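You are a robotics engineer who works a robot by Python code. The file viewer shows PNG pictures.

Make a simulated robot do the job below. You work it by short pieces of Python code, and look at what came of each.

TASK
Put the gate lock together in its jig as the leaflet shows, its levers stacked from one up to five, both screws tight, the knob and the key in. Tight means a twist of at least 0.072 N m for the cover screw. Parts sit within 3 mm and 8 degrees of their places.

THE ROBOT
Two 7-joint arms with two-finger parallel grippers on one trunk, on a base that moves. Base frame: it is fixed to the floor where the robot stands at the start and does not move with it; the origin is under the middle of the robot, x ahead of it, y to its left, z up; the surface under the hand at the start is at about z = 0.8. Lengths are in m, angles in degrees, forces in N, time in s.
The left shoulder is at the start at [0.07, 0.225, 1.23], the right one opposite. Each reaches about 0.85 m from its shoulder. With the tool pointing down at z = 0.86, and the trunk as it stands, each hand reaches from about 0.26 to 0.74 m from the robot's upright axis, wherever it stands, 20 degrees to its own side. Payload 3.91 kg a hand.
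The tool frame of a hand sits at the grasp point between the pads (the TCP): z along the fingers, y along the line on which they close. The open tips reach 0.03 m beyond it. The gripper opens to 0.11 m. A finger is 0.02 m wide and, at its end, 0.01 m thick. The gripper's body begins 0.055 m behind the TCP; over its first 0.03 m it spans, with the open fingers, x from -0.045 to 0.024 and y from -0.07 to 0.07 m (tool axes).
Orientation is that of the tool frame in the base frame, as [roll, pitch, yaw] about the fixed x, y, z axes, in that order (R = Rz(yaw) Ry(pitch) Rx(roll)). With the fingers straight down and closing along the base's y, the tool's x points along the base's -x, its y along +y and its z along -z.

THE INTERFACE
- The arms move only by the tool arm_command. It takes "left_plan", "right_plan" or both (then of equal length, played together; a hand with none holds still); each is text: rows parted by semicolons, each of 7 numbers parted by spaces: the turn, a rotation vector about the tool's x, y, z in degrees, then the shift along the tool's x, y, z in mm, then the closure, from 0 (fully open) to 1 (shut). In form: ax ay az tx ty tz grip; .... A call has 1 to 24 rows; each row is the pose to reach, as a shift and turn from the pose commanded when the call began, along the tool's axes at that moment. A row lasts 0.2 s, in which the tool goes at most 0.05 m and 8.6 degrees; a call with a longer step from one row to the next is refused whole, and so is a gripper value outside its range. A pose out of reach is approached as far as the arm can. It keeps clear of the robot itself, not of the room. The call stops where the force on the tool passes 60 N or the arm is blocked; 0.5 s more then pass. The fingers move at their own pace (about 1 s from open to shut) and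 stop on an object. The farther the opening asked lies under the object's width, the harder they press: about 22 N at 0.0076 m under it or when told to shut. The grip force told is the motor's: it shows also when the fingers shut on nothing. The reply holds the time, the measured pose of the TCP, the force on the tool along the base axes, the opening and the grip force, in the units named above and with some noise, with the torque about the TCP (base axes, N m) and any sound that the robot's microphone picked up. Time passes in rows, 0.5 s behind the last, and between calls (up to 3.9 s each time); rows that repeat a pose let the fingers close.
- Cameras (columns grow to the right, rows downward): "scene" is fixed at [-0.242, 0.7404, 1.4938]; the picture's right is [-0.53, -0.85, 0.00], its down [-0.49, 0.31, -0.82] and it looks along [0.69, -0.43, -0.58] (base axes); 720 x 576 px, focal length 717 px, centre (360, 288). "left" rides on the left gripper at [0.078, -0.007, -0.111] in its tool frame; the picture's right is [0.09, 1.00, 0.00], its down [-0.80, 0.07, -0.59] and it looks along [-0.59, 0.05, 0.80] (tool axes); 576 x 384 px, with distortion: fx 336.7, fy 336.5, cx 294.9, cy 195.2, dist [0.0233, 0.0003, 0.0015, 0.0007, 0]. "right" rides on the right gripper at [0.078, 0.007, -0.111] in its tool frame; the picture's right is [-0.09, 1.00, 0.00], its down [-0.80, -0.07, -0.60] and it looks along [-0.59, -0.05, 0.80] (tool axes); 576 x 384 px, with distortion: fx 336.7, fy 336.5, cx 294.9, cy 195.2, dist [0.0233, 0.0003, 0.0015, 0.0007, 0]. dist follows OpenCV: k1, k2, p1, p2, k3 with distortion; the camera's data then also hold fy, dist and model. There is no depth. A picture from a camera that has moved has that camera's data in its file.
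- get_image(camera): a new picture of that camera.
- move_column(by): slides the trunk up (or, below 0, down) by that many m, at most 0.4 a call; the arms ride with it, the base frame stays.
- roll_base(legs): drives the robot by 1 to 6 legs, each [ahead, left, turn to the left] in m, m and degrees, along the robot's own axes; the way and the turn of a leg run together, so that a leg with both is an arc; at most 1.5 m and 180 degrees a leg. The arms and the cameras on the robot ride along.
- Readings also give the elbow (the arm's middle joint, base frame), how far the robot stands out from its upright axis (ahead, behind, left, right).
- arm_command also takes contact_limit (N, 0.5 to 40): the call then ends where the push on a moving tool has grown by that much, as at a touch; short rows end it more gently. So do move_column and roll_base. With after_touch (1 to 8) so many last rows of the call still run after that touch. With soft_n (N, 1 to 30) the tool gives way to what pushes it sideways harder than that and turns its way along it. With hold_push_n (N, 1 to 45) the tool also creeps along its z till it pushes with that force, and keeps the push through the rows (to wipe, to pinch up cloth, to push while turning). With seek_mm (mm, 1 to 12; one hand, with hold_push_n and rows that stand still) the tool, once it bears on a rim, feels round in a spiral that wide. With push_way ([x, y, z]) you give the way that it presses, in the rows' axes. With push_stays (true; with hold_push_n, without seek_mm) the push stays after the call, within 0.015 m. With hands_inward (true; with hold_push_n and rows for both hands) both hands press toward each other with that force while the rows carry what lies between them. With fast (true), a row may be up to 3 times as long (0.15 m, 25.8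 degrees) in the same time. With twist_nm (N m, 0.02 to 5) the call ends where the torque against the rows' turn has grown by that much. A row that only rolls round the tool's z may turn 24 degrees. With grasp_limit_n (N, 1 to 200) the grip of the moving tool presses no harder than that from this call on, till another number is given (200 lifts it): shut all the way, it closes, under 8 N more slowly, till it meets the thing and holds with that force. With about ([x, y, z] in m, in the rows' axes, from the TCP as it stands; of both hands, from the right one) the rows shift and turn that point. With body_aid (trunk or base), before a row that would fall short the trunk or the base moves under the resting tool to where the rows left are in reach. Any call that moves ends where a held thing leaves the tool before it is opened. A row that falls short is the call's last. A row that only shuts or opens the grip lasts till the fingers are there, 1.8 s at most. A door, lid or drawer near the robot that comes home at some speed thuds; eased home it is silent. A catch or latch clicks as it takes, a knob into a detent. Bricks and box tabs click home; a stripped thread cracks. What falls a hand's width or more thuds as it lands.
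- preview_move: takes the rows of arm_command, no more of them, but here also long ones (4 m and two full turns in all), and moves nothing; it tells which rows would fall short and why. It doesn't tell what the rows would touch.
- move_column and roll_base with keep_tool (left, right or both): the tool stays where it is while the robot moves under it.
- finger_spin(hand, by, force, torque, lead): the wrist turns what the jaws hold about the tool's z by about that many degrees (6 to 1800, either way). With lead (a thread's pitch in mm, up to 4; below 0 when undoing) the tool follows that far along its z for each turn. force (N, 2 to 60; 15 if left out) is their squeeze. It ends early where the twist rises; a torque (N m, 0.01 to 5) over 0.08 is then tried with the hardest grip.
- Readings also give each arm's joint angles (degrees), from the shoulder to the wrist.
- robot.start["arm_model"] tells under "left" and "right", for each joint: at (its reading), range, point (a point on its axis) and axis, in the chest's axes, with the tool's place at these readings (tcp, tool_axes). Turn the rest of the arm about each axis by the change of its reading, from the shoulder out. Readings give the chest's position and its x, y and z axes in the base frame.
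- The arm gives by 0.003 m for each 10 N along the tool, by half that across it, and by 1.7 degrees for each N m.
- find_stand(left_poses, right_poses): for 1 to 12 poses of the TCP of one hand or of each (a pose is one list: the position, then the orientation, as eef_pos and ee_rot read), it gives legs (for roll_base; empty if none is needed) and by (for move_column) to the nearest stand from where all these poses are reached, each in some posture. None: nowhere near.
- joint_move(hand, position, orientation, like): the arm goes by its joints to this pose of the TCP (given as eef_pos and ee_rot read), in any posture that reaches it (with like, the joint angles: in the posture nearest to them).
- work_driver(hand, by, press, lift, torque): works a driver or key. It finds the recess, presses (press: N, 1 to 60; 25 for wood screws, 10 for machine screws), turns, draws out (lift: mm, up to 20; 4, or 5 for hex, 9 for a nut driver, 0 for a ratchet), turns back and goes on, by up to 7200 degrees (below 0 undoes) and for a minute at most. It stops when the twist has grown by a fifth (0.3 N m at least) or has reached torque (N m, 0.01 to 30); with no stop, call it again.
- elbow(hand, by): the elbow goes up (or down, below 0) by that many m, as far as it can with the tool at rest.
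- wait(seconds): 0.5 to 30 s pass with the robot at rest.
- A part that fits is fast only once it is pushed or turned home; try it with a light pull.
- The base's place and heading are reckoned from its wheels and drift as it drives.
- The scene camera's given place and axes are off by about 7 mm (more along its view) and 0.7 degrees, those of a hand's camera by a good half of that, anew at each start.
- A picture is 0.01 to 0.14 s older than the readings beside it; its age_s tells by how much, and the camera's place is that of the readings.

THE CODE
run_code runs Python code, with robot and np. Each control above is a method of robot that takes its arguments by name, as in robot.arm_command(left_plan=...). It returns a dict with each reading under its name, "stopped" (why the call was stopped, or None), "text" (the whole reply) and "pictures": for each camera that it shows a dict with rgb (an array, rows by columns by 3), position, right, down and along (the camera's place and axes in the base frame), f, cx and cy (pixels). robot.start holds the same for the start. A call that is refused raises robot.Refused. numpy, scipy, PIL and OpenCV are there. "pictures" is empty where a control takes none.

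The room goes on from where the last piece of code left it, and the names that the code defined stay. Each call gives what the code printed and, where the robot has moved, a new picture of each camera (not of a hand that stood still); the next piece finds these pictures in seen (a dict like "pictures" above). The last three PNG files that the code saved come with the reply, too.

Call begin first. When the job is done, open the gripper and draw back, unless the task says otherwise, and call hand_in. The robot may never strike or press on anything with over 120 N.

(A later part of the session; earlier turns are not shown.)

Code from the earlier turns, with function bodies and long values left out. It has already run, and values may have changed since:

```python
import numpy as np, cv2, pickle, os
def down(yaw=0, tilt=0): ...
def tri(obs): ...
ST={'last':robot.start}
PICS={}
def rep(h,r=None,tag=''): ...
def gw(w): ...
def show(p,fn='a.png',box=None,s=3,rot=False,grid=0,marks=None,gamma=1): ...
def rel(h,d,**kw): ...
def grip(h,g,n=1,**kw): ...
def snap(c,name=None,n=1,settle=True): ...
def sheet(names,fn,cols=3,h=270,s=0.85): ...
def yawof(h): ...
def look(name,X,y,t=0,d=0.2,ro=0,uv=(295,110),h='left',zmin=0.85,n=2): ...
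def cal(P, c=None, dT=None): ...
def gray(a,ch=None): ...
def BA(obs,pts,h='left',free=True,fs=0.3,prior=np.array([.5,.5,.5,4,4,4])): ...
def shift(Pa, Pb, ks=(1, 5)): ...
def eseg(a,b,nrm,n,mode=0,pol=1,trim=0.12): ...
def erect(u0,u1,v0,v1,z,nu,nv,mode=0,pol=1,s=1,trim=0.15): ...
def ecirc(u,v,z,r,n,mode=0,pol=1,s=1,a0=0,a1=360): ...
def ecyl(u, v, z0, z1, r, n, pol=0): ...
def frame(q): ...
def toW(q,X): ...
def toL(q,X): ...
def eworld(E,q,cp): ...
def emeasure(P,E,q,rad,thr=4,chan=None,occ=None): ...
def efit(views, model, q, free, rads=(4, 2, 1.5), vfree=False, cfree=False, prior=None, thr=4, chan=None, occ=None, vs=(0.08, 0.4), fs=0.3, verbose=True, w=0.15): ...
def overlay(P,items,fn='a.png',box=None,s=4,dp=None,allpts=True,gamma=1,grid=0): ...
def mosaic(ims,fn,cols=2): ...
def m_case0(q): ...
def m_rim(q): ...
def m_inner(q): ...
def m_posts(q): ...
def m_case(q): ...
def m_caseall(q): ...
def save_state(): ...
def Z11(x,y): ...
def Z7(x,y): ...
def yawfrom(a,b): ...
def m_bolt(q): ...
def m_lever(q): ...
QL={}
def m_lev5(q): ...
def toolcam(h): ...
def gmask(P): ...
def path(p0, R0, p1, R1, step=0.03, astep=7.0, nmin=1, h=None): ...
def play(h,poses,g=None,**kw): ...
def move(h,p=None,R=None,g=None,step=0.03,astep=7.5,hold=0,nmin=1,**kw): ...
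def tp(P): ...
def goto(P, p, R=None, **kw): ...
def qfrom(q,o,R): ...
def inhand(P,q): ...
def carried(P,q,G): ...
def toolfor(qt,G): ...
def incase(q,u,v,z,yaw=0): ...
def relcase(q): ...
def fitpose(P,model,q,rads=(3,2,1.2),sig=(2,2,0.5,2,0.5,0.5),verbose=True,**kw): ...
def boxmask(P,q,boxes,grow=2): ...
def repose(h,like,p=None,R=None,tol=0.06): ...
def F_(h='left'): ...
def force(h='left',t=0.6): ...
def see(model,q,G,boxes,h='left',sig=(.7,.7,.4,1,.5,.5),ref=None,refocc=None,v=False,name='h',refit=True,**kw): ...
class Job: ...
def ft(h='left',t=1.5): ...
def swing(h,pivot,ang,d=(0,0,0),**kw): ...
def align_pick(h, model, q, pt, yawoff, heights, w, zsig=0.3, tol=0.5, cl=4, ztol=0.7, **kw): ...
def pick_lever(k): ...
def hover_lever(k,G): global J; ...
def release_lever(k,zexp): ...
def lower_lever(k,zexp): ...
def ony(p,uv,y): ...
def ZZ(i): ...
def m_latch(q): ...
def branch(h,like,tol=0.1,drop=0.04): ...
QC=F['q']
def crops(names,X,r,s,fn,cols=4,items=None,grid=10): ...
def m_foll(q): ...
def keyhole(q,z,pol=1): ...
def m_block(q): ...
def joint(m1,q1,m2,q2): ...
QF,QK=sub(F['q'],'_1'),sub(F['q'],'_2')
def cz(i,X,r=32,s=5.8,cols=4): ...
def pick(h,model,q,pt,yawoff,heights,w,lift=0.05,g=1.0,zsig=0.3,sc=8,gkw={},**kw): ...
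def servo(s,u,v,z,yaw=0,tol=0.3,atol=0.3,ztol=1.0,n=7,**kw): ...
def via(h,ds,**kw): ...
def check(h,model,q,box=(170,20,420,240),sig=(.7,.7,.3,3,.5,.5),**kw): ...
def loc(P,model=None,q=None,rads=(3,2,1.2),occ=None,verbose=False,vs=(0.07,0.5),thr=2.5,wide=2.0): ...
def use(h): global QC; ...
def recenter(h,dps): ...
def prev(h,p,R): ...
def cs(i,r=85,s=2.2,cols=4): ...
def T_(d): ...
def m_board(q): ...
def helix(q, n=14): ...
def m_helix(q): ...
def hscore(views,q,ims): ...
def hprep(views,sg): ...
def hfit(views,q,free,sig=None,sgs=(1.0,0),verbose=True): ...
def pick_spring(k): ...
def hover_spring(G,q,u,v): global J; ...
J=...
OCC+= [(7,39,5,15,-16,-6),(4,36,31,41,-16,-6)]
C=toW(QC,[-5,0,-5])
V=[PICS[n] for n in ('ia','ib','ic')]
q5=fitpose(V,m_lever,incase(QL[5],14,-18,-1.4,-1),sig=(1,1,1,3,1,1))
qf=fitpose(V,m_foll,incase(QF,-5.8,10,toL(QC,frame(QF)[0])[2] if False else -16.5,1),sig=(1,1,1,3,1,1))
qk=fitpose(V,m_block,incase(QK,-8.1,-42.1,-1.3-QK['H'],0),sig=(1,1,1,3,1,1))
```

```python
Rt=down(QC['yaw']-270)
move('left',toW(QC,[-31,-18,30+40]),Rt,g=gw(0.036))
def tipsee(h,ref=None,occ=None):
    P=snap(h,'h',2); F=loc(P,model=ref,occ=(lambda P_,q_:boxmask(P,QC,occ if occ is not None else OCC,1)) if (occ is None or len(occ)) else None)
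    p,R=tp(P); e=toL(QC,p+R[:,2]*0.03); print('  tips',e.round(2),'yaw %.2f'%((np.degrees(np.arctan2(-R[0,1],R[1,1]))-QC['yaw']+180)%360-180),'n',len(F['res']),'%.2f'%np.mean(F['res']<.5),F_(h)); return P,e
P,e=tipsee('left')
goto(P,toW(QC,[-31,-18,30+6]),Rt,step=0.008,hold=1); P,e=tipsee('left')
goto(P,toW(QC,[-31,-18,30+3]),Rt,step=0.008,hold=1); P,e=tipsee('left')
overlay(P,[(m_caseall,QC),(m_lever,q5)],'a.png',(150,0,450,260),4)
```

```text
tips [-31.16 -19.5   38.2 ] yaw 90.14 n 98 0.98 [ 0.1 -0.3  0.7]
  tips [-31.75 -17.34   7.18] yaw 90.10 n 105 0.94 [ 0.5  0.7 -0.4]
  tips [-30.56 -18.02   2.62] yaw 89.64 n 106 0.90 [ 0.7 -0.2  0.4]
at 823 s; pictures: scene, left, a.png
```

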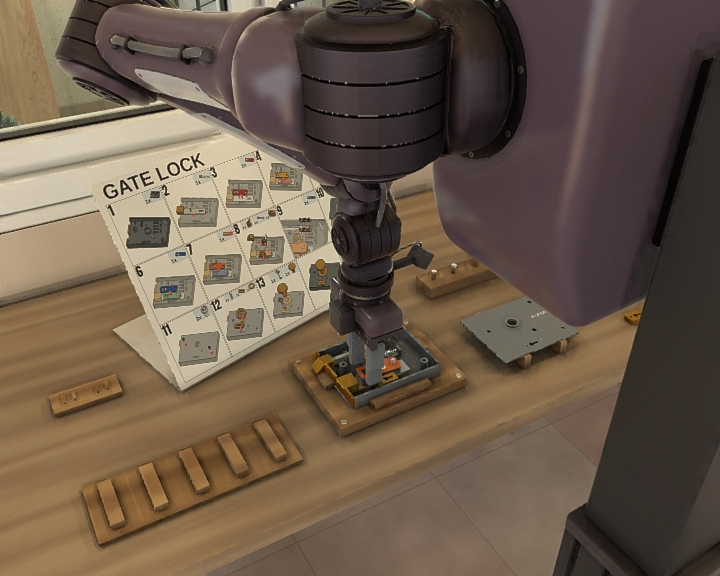

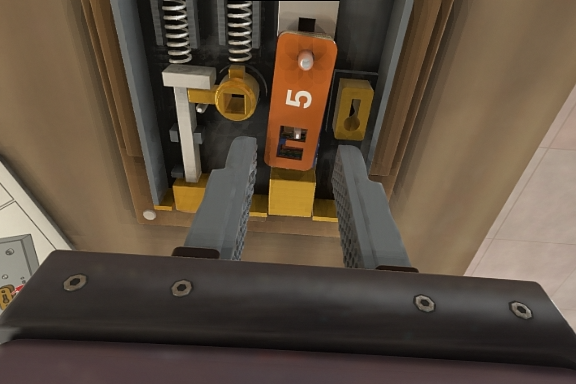

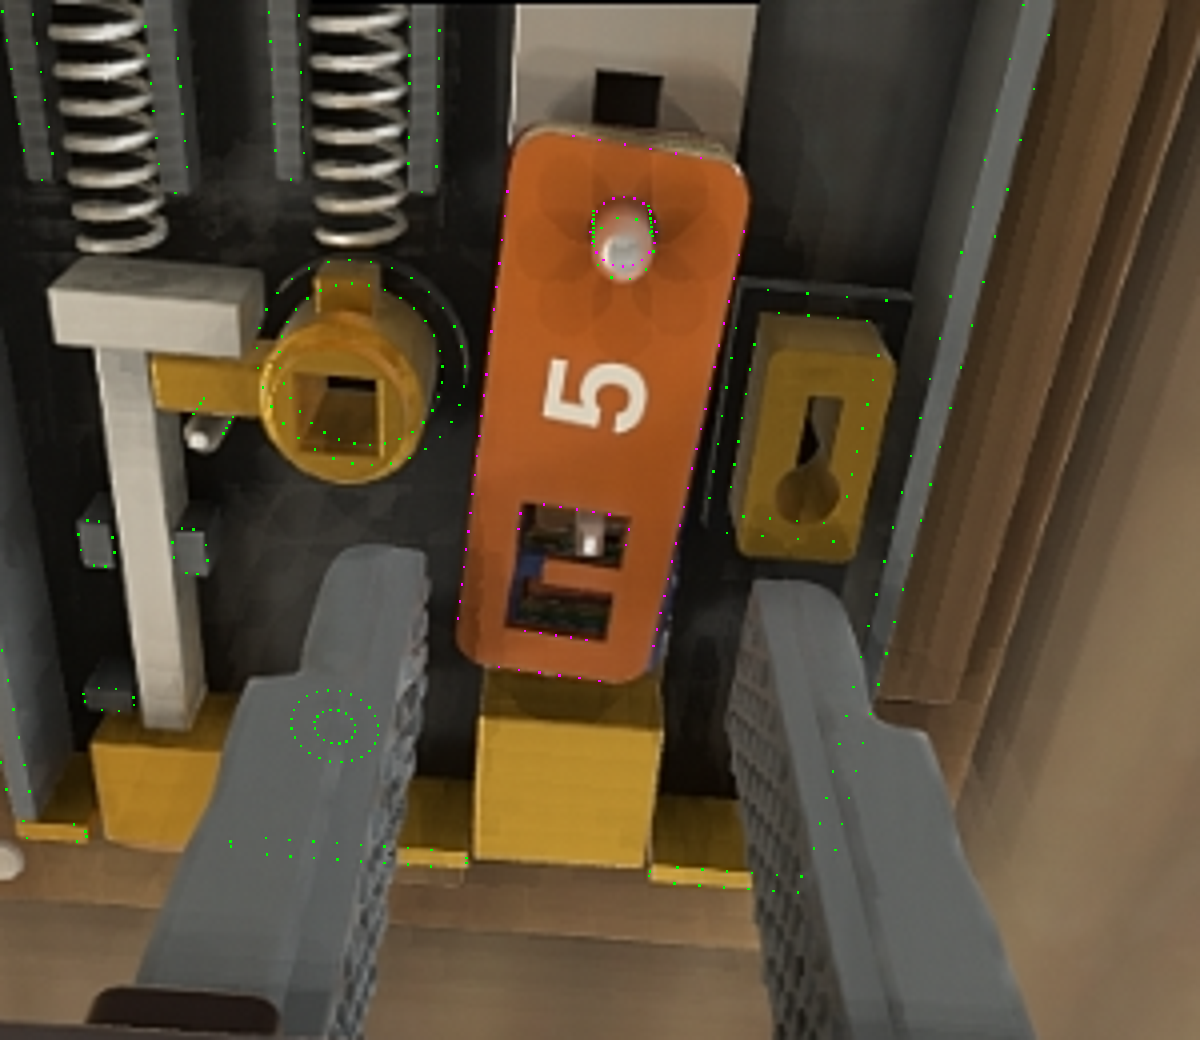

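```python
r=goto(P,toW(QC,[-31.3,-18,30-7]),None,step=0.001,hold=1,contact_limit=3); print(r['stopped']); P,e=tipsee('left')
if abs(e[1]+18)>0.45 and not r['stopped']:
    r=goto(P,toW(QC,[-31.3,-18,30-7]),None,step=0.001,hold=1,contact_limit=3); P,e=tipsee('left')
if abs(e[1]+18)<0.7 and not r['stopped']:
    for w in (0.0315,0.028,0.0246):
        grip('left',gw(w),3)
    rep('left'); P,e=tipsee('left'); show(P,'b.png',(150,0,450,260),3.5)
    grip('left',gw(0.033),3)
    rel('left',[0,0,0.012],step=0.003); rel('left',[0,0,0.03]); P,e=tipsee('left')
    q5=fitpose(P,m_lever,incase(QL[5],14.3,-18,-1.4,0),sig=(1,1,.3,3,.3,.3)); print(relcase(q5))
    overlay(P,[(m_caseall,QC),(m_lever,q5)],'a.png',(150,0,450,260),4)
```

```text
None
  tips [-30.17 -18.27  -7.35] yaw 89.63 n 104 0.89 [ 0.6 -0.3  0.7]
 left pos [0.3846, 0.347, 0.8571] rot [-180.0, -0.1, -92.6] F [-0.7, 0.4, 0.0] T [-0.02, 0.06, 0.0] w 0.025 gf 0.0 stop None {}
  tips [-30.18 -17.77  -7.68] yaw 89.60 n 98 0.94 [0.2 0.6 0.5]
  tips [-29.55 -17.85  34.93] yaw 89.65 n 101 0.95 [ 0.3 -0.1  0.3]
n 67 med 0.13 inl 0.91 x=382.82(0.10) y=301.85(0.15) z=834.02(0.27) yaw=-3.05(0.23) rx=-0.01(0.30) ry=0.11(0.27) 
[ 14.7  -17.88  -1.28  -0.68  -0.01   0.11]
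at 833 s; pictures: scene, left, b.png, a.png
```

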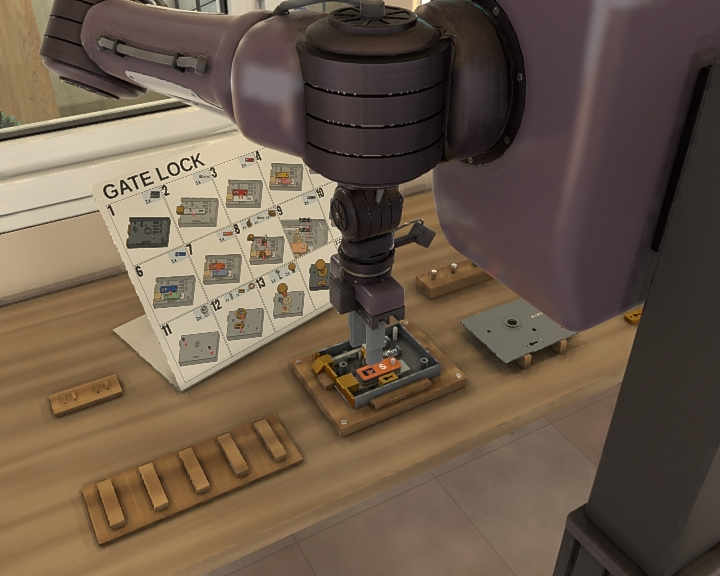

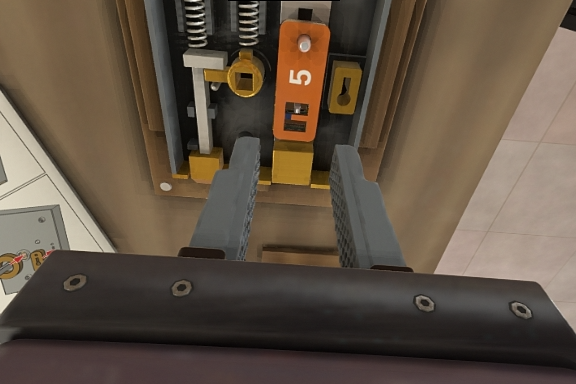

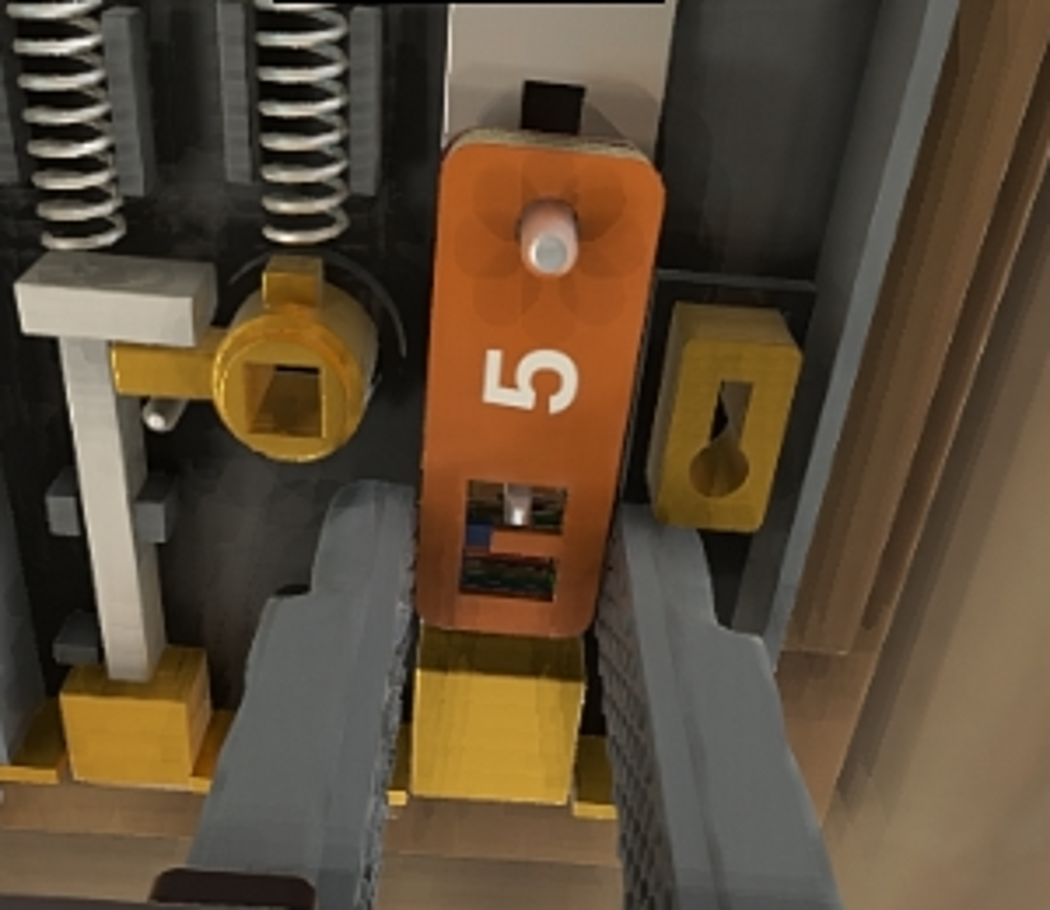

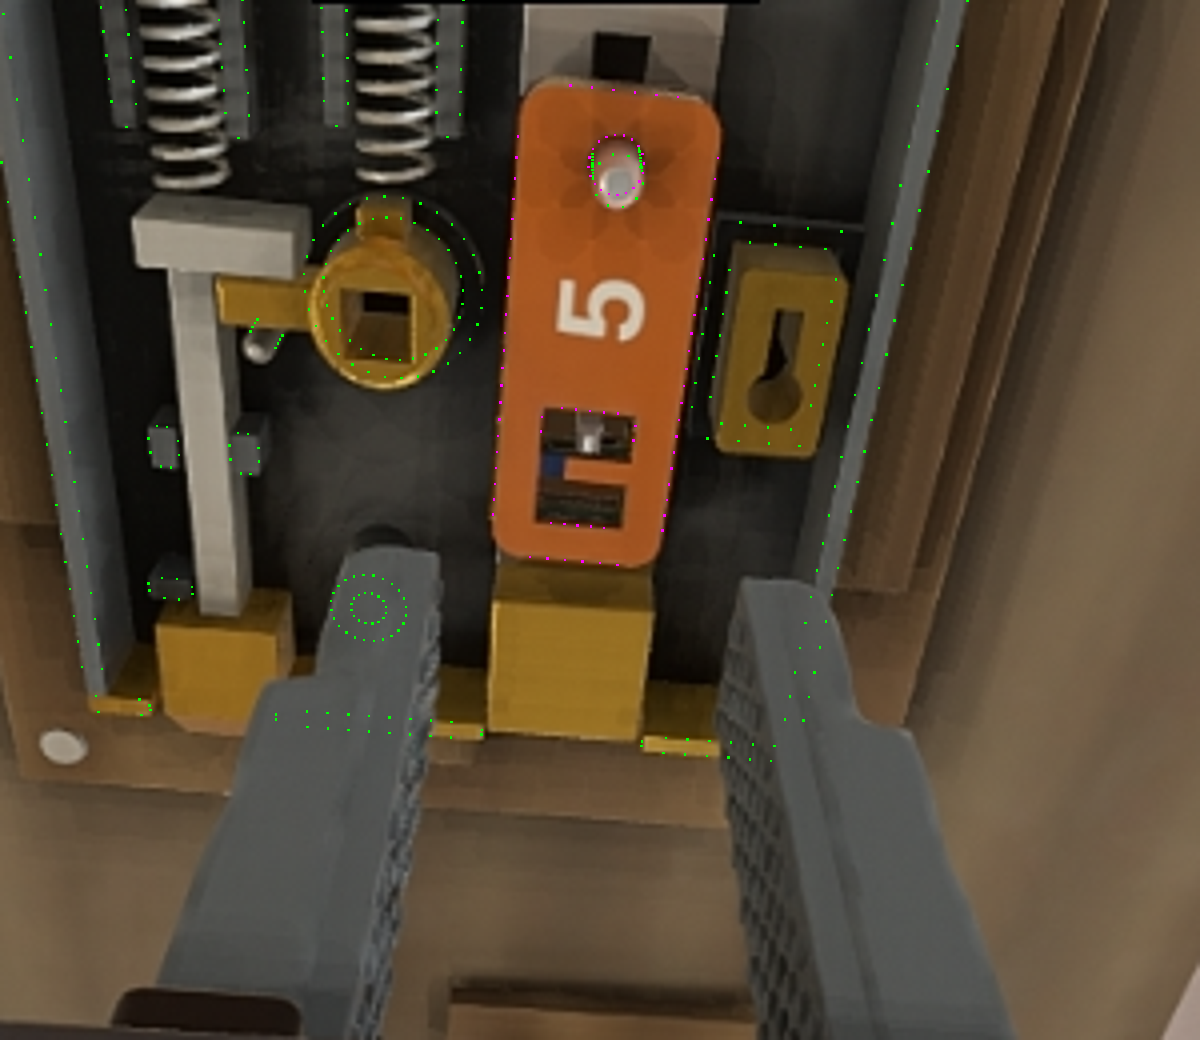

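```python
rel('left',[0,0,0.06])
move('left',[0.42,0.60,0.97],down(-120))
rep('left'); print(ST['last']['left_joint angles'],ST['last']['right_joint angles'])
use('right')
grip('right',0.0)
Xc=np.array([0.36,0.09,0.82])
look('ca',Xc,90,-20,0.21,0,h='right',zmin=0.90)
look('cb',Xc,180,-10,0.21,0,h='right',zmin=0.90)
look('cc',Xc,270,-10,0.21,0,h='right',zmin=0.90)
sheet(['ca','cb','cc'],'a.png',2,270,1.4)
```

```text
left pos [0.4171, 0.6015, 0.9687] rot [-180.0, 0.3, 60.3] F [0.1, 0.0, -0.1] T [0.01, 0.01, -0.01] w 0.0331 gf 0.1 stop None {}
[97.2, 83.8, -116.9, 124.9, -73.0, -10.2, 9.7] [98.9, 61.7, -119.5, 125.5, -69.8, -8.7, 1.1]
ca [0.3601 0.0607 0.9316] [82.2, 79.5, -118.6, 134.2, -48.1, -11.6, 43.8] [0.0925, 0.2621, 1.3212]
cb [0.3753 0.0901 0.9313] [92.8, 44.9, -122.6, 126.0, -65.5, -5.9, -12.7] [0.0917, 0.2616, 1.3184]
cc [0.3599 0.1053 0.9313] [97.7, 25.9, -129.6, 131.1, -67.1, -15.6, -79.7] [0.0918, 0.2619, 1.3176]
at 850 s; pictures: scene, right, left, a.png
```

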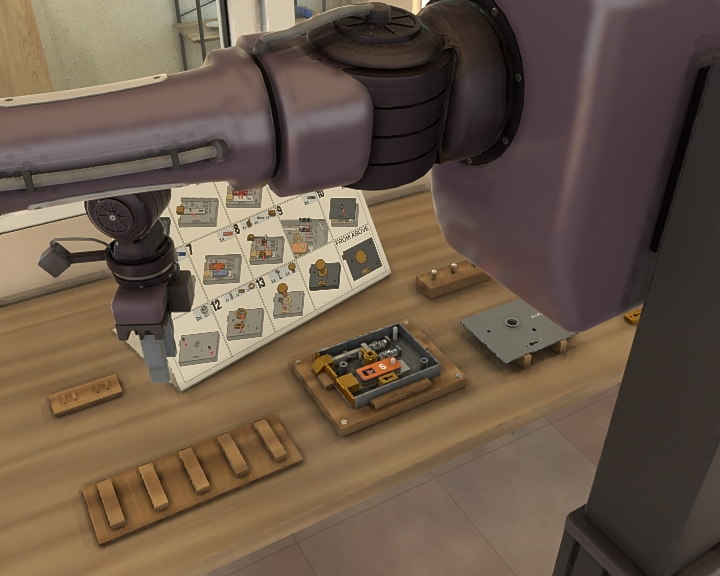

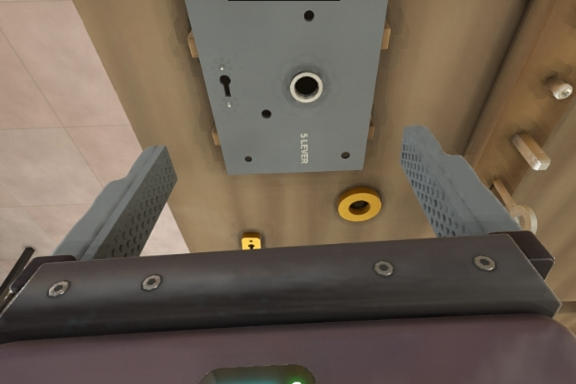

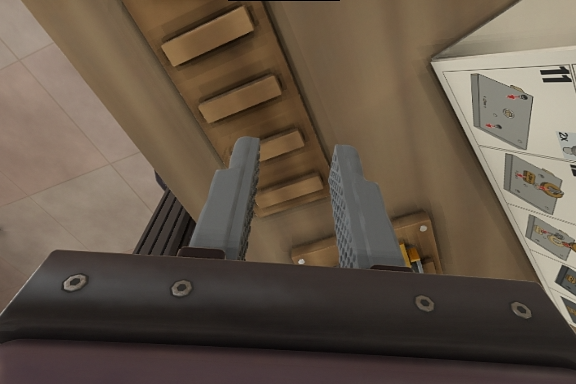

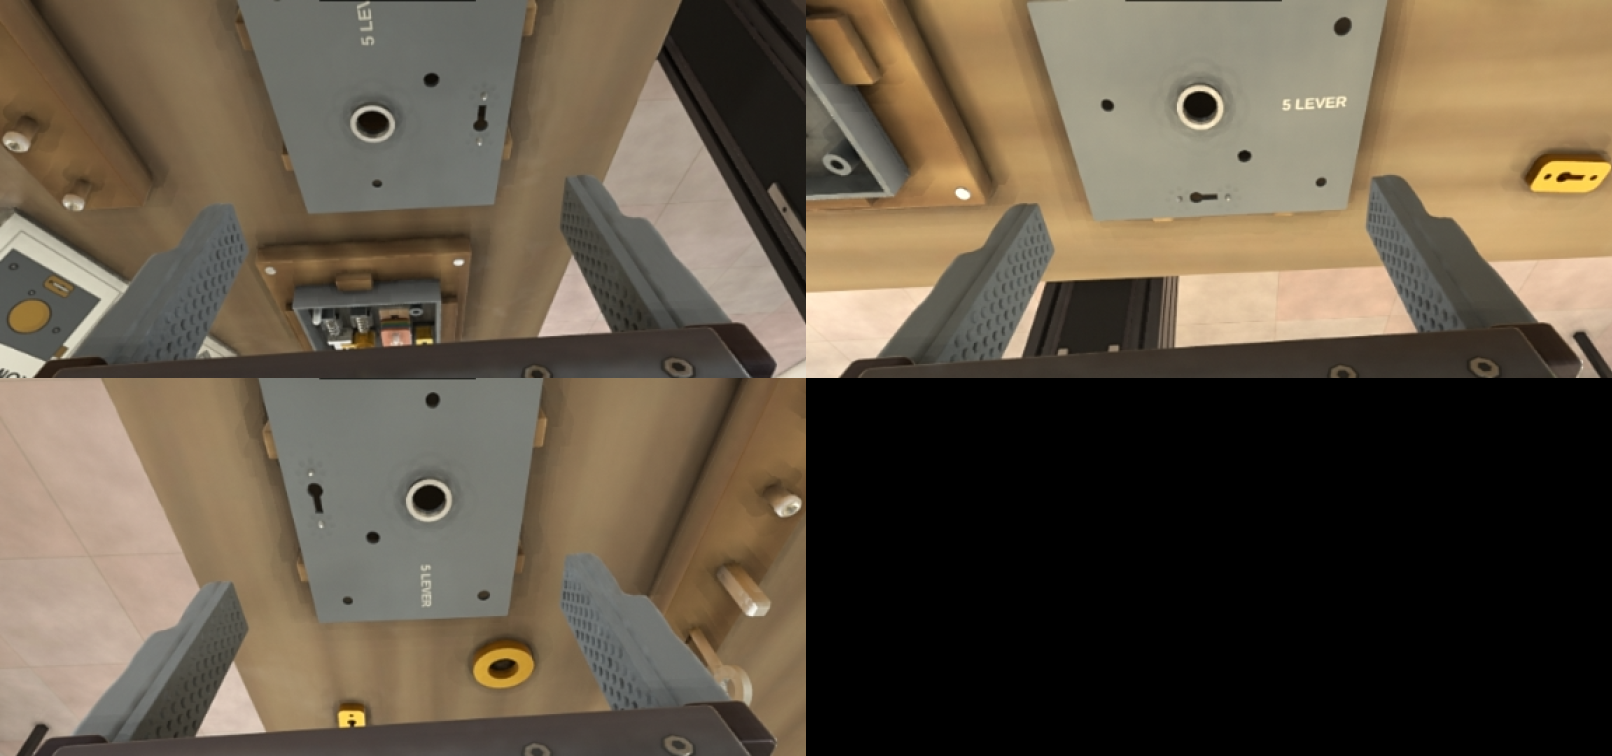

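```python
look('cd',Xc+[0.0,0,0.003],180,22,0.19,0,uv=(295,100),h='right',zmin=0.87)
look('ce',Xc+[0.0,0,0.003],90,22,0.19,0,uv=(295,100),h='right',zmin=0.87)
ims=[show(PICS[n],None,(130,0,460,200),3,grid=20) for n in ('cb','cd','ce','cc')]
mosaic(ims,'a.png',2)
```

```text
cd [0.3241 0.0912 0.9016] [67.4, 58.4, -126.5, 140.7, -36.5, -69.0, -36.8] [0.0926, 0.2618, 1.3177]
ce [0.3612 0.1259 0.9016] [91.8, 6.1, -130.9, 118.1, -73.8, -9.4, 110.6] [0.0924, 0.2616, 1.321]
at 858 s; pictures: scene, right, a.png
```

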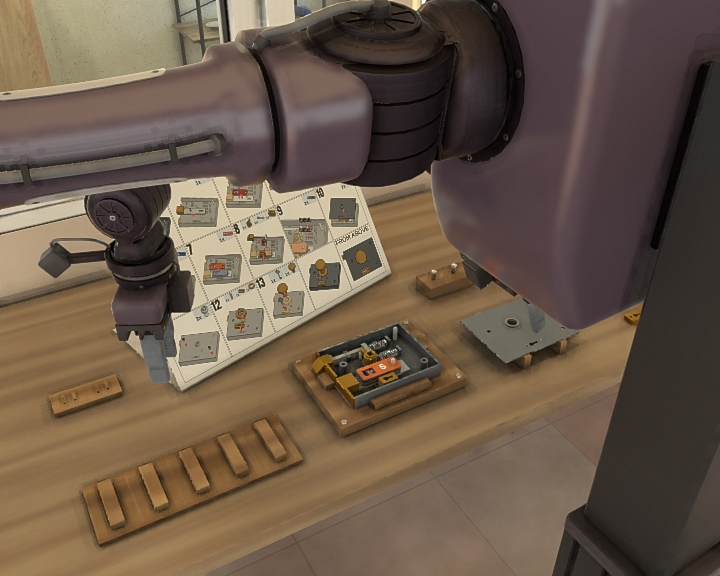

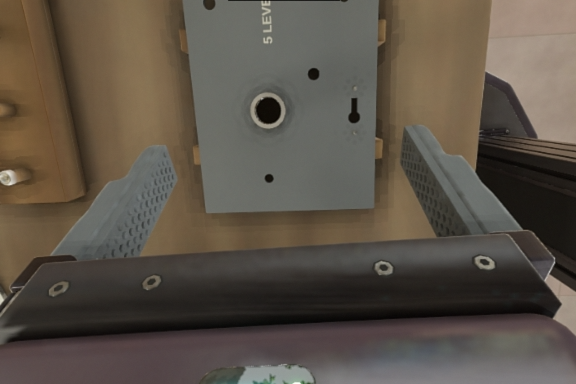

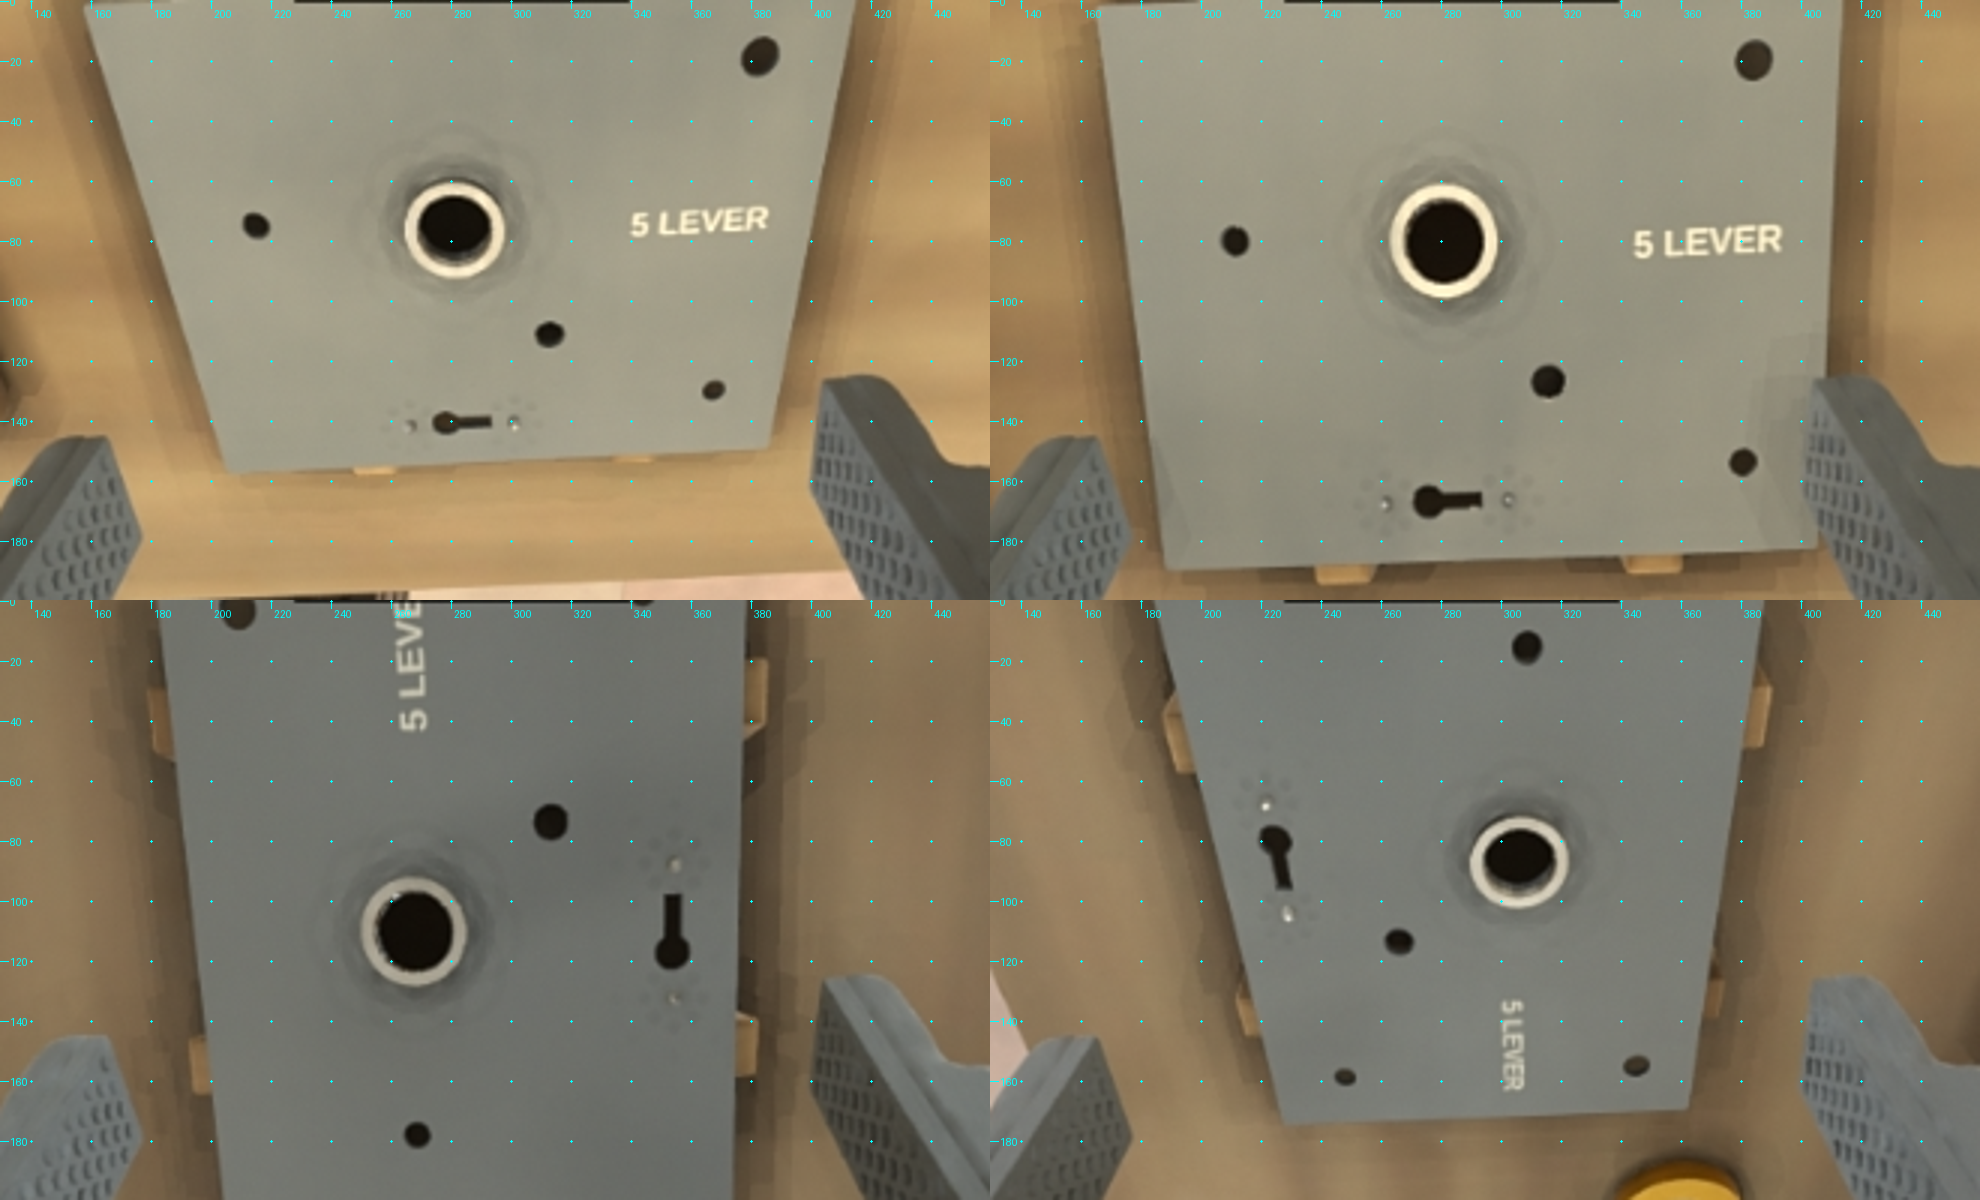

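```python
V=[PICS[n] for n in ('ca','cb','cc','cd','ce')]
for P in V: P.pop('dp',None)
c=lambda n:cal(PICS[n])
b2,_=tri([(c('cb'),(214.8,74.3)),(c('cd'),(211.3,79.8)),(c('ce'),(268.4,177.7)),(c('cc'),(308.6,15.2))]); print(b2,_)
b1,_=tri([(c('cb'),(367.3,129.3)),(c('cd'),(380.5,153.4)),(c('cc'),(248,158.6))]); print(b1,_)
col,_=tri([(c('cb'),(280.8,76)),(c('cd'),(280.8,79.6)),(c('ce'),(267.4,109.8)),(c('cc'),(305.8,86.7))]); print(col,_)
p1,_=tri([(c('cb'),(266.5,141.3)),(c('cd'),(261.5,167.3)),(c('ce'),(354,132.5)),(c('cc'),(221.6,68))]); print(p1,_)
p2,_=tri([(c('cb'),(300.8,140.3)),(c('cd'),(302.3,165.8)),(c('ce'),(354.5,87)),(c('cc'),(228.8,104))]); print(p2,_)
d=b1-b2; yaw=np.degrees(np.arctan2(d[1],d[0]))-np.degrees(np.arctan2(-102,-48)); print(yaw)
q=dict(x=0,y=0,z=0,yaw=yaw); o=(b2-toW(q,[-48,12,0]))*1000; q.update(x=o[0],y=o[1],z=o[2])
print(q,toL(q,np.array([b1,b2,col,p1,p2])))
open('lib17.py','w').write('''
def m_cover(q):
    L,W=q['L'],q['W']
    o=[erect(-L,L,-W,W,0,26,20,0,0,1,.04)]
    for u,v,r in ((54,-36,q['rs']),(-48,12,q['rs']),(14,-18,q['rp']),(54,40,q['rq'])): o.append(ecirc(u,v,0,r,12,1,1,-1))
    o+=[ecirc(-6,10,q['ch'],q['cro'],24,1,1),ecirc(-6,10,q['ch'],q['cri'],20,1,1,-1)]
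    k=keyhole(q,0); k[:,1]+=q['kv']; o.append(k)
    return np.vstack(o)
''')
exec(open('lib17.py').read())
q.update(L=70,W=55,rs=2.7,rp=3.4,rq=3.4,ch=toL(q,col)[2],cro=10,cri=7.8,ku=-12,kr=3.5,ke=-0.5,kw=1.9,kv=-42,rx=0,ry=0)
F=efit(V,m_cover,q,['x','y','z','yaw','L','W','rs','rp','rq','ch','cro','cri','ku','kr','ke','kw','kv'],(3,2,1.2),True)
QV=F['q']
for P,dp in zip(V,F['dps']): P['dp']=dp; print(dp.round(2))
mosaic([overlay(PICS[n],[(m_cover,QV)],None,(150,0,430,200),3.3) for n in ('ca','cb','cd','cc')],'a.png',2)
```

```text
[0.3773 0.1339 0.825 ] [array([0.4, 0.2]), array([0.7, 0.7]), array([-0.9,  0.7]), array([-0.1, -0.3])]
[0.3261 0.035  0.8262] [array([0.2, 0.6]), array([0.3, 0.3]), array([ 0.7, -0.6])]
[0.3737 0.0923 0.8277] [array([0.5, 0.3]), array([0.8, 1.1]), array([-1.2,  1. ]), array([ 0.1, -0.3])]
[0.3227 0.1091 0.8267] [array([0.2, 0.9]), array([0.8, 0.8]), array([-1.3,  0. ]), array([ 0.4, -1.1])]
[0.3215 0.0835 0.8265] [array([0.4, 0.4]), array([0.7, 1.2]), array([-1.3,  1.1]), array([ 0.4, -0.4])]
-2.158269994801998
{'x': np.float64(363.50326384615175), 'y': np.float64(86.38730468485655), 'z': np.float64(825.032386973281), 'yaw': np.float64(-2.158269994801998)} [[ 52.7408 -35.4074   1.1694]
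 [-48.      12.       0.    ]
 [ -6.3365   9.9244   2.7055]
 [-21.1964 -41.6438   1.641 ]
 [  4.4844 -41.893    1.4545]]
n 836 med 0.08 inl 1.0 x=363.14(0.22) y=86.70(0.22) z=824.10(0.27) yaw=-2.29(0.05) L=69.99(0.08) W=55.06(0.07) rs=2.75(0.05) rp=3.33(0.06) rq=3.43(0.07) ch=3.03(0.13) cro=10.49(0.04) cri=7.92(0.05) ku=-11.96(0.13) kr=3.45(0.07) ke=-0.62(0.22) kw=1.71(0.08) kv=-41.98(0.08) 
[-0.04 -0.01 -0.    0.16  0.08 -0.3 ]
[-0.04 -0.01  0.    0.37 -0.17  0.23]
[ 0.11  0.02  0.01 -0.21  0.27 -0.67]
[-0.04  0.07 -0.03 -0.51 -0.32  0.32]
[ 0.01 -0.04  0.    0.19  0.16  0.42]
at 858 s; pictures: a.png
```

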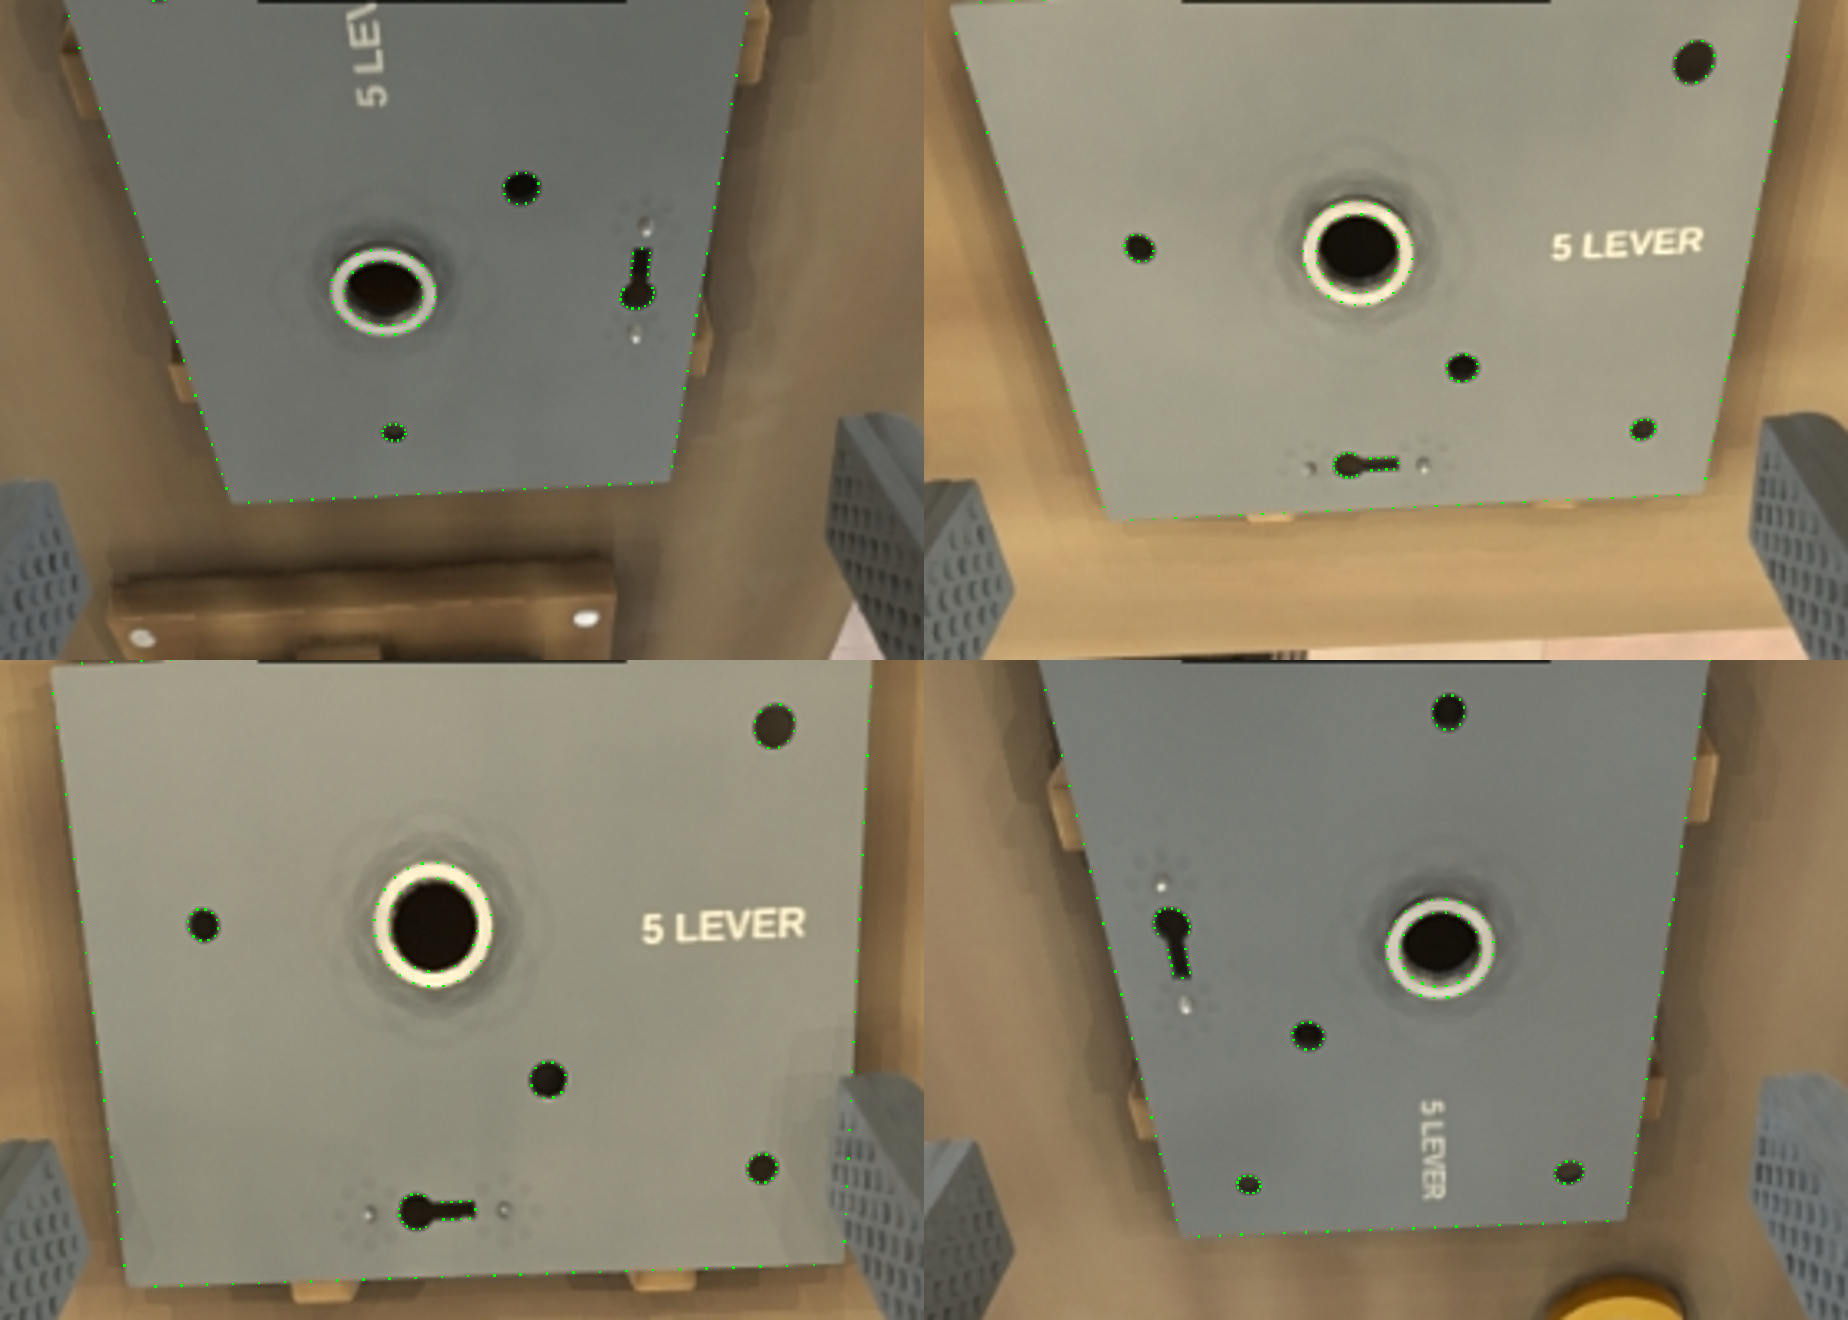

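```python
rel('right',[0,0,0.05])
C=toW(QC,[0,0,-10])
look('ja',C,90,10,0.27,0,uv=(295,115),h='right',zmin=0.92)
look('jb',C,135,5,0.27,0,uv=(295,115),h='right',zmin=0.92)
look('jc',C,180,10,0.27,0,uv=(295,115),h='right',zmin=0.92)
look('jd',C,270,10,0.27,0,uv=(295,115),h='right',zmin=0.92)
for n in ('ja','jb','jc','jd'):
    P=PICS[n]; loc(P,occ=lambda P_,q_:boxmask(P,QC,OCC,1),verbose=True)
ims=[show(PICS[n],None,(110,0,480,250),2.6) for n in ('ja','jb','jc','jd')]
mosaic(ims,'a.png',2)
```

```text
ja [0.4003 0.3126 0.9649] [101.0, -12.2, -117.0, 100.7, -68.9, 9.1, 110.5] [0.0928, 0.2633, 1.3213]
jb [0.4113 0.3032 0.9642] [108.2, -7.8, -121.8, 109.4, -57.0, 4.9, 69.0] [0.0927, 0.263, 1.3186]
jc [0.4049 0.3129 0.9649] [109.6, -10.3, -122.3, 113.5, -55.0, -4.1, 29.8] [0.0939, 0.2626, 1.319]
jd [0.4047 0.3175 0.9649] [117.0, -6.6, -132.2, 115.8, -30.2, 3.0, -63.9] [0.0923, 0.2635, 1.3181]
loc n 273 med 0.13 inl 0.94 [ 0.02  0.07 -0.03 -0.77  0.23 -0.05]
loc n 249 med 0.13 inl 1.00 [-0.05  0.06 -0.04 -0.56 -0.49  0.02]
loc n 240 med 0.12 inl 1.00 [-0.07  0.08 -0.07 -0.87 -0.65 -0.16]
loc n 291 med 0.14 inl 0.92 [-0.01  0.08 -0.09 -0.85  0.06  0.19]
at 870 s; pictures: scene, right, a.png
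```

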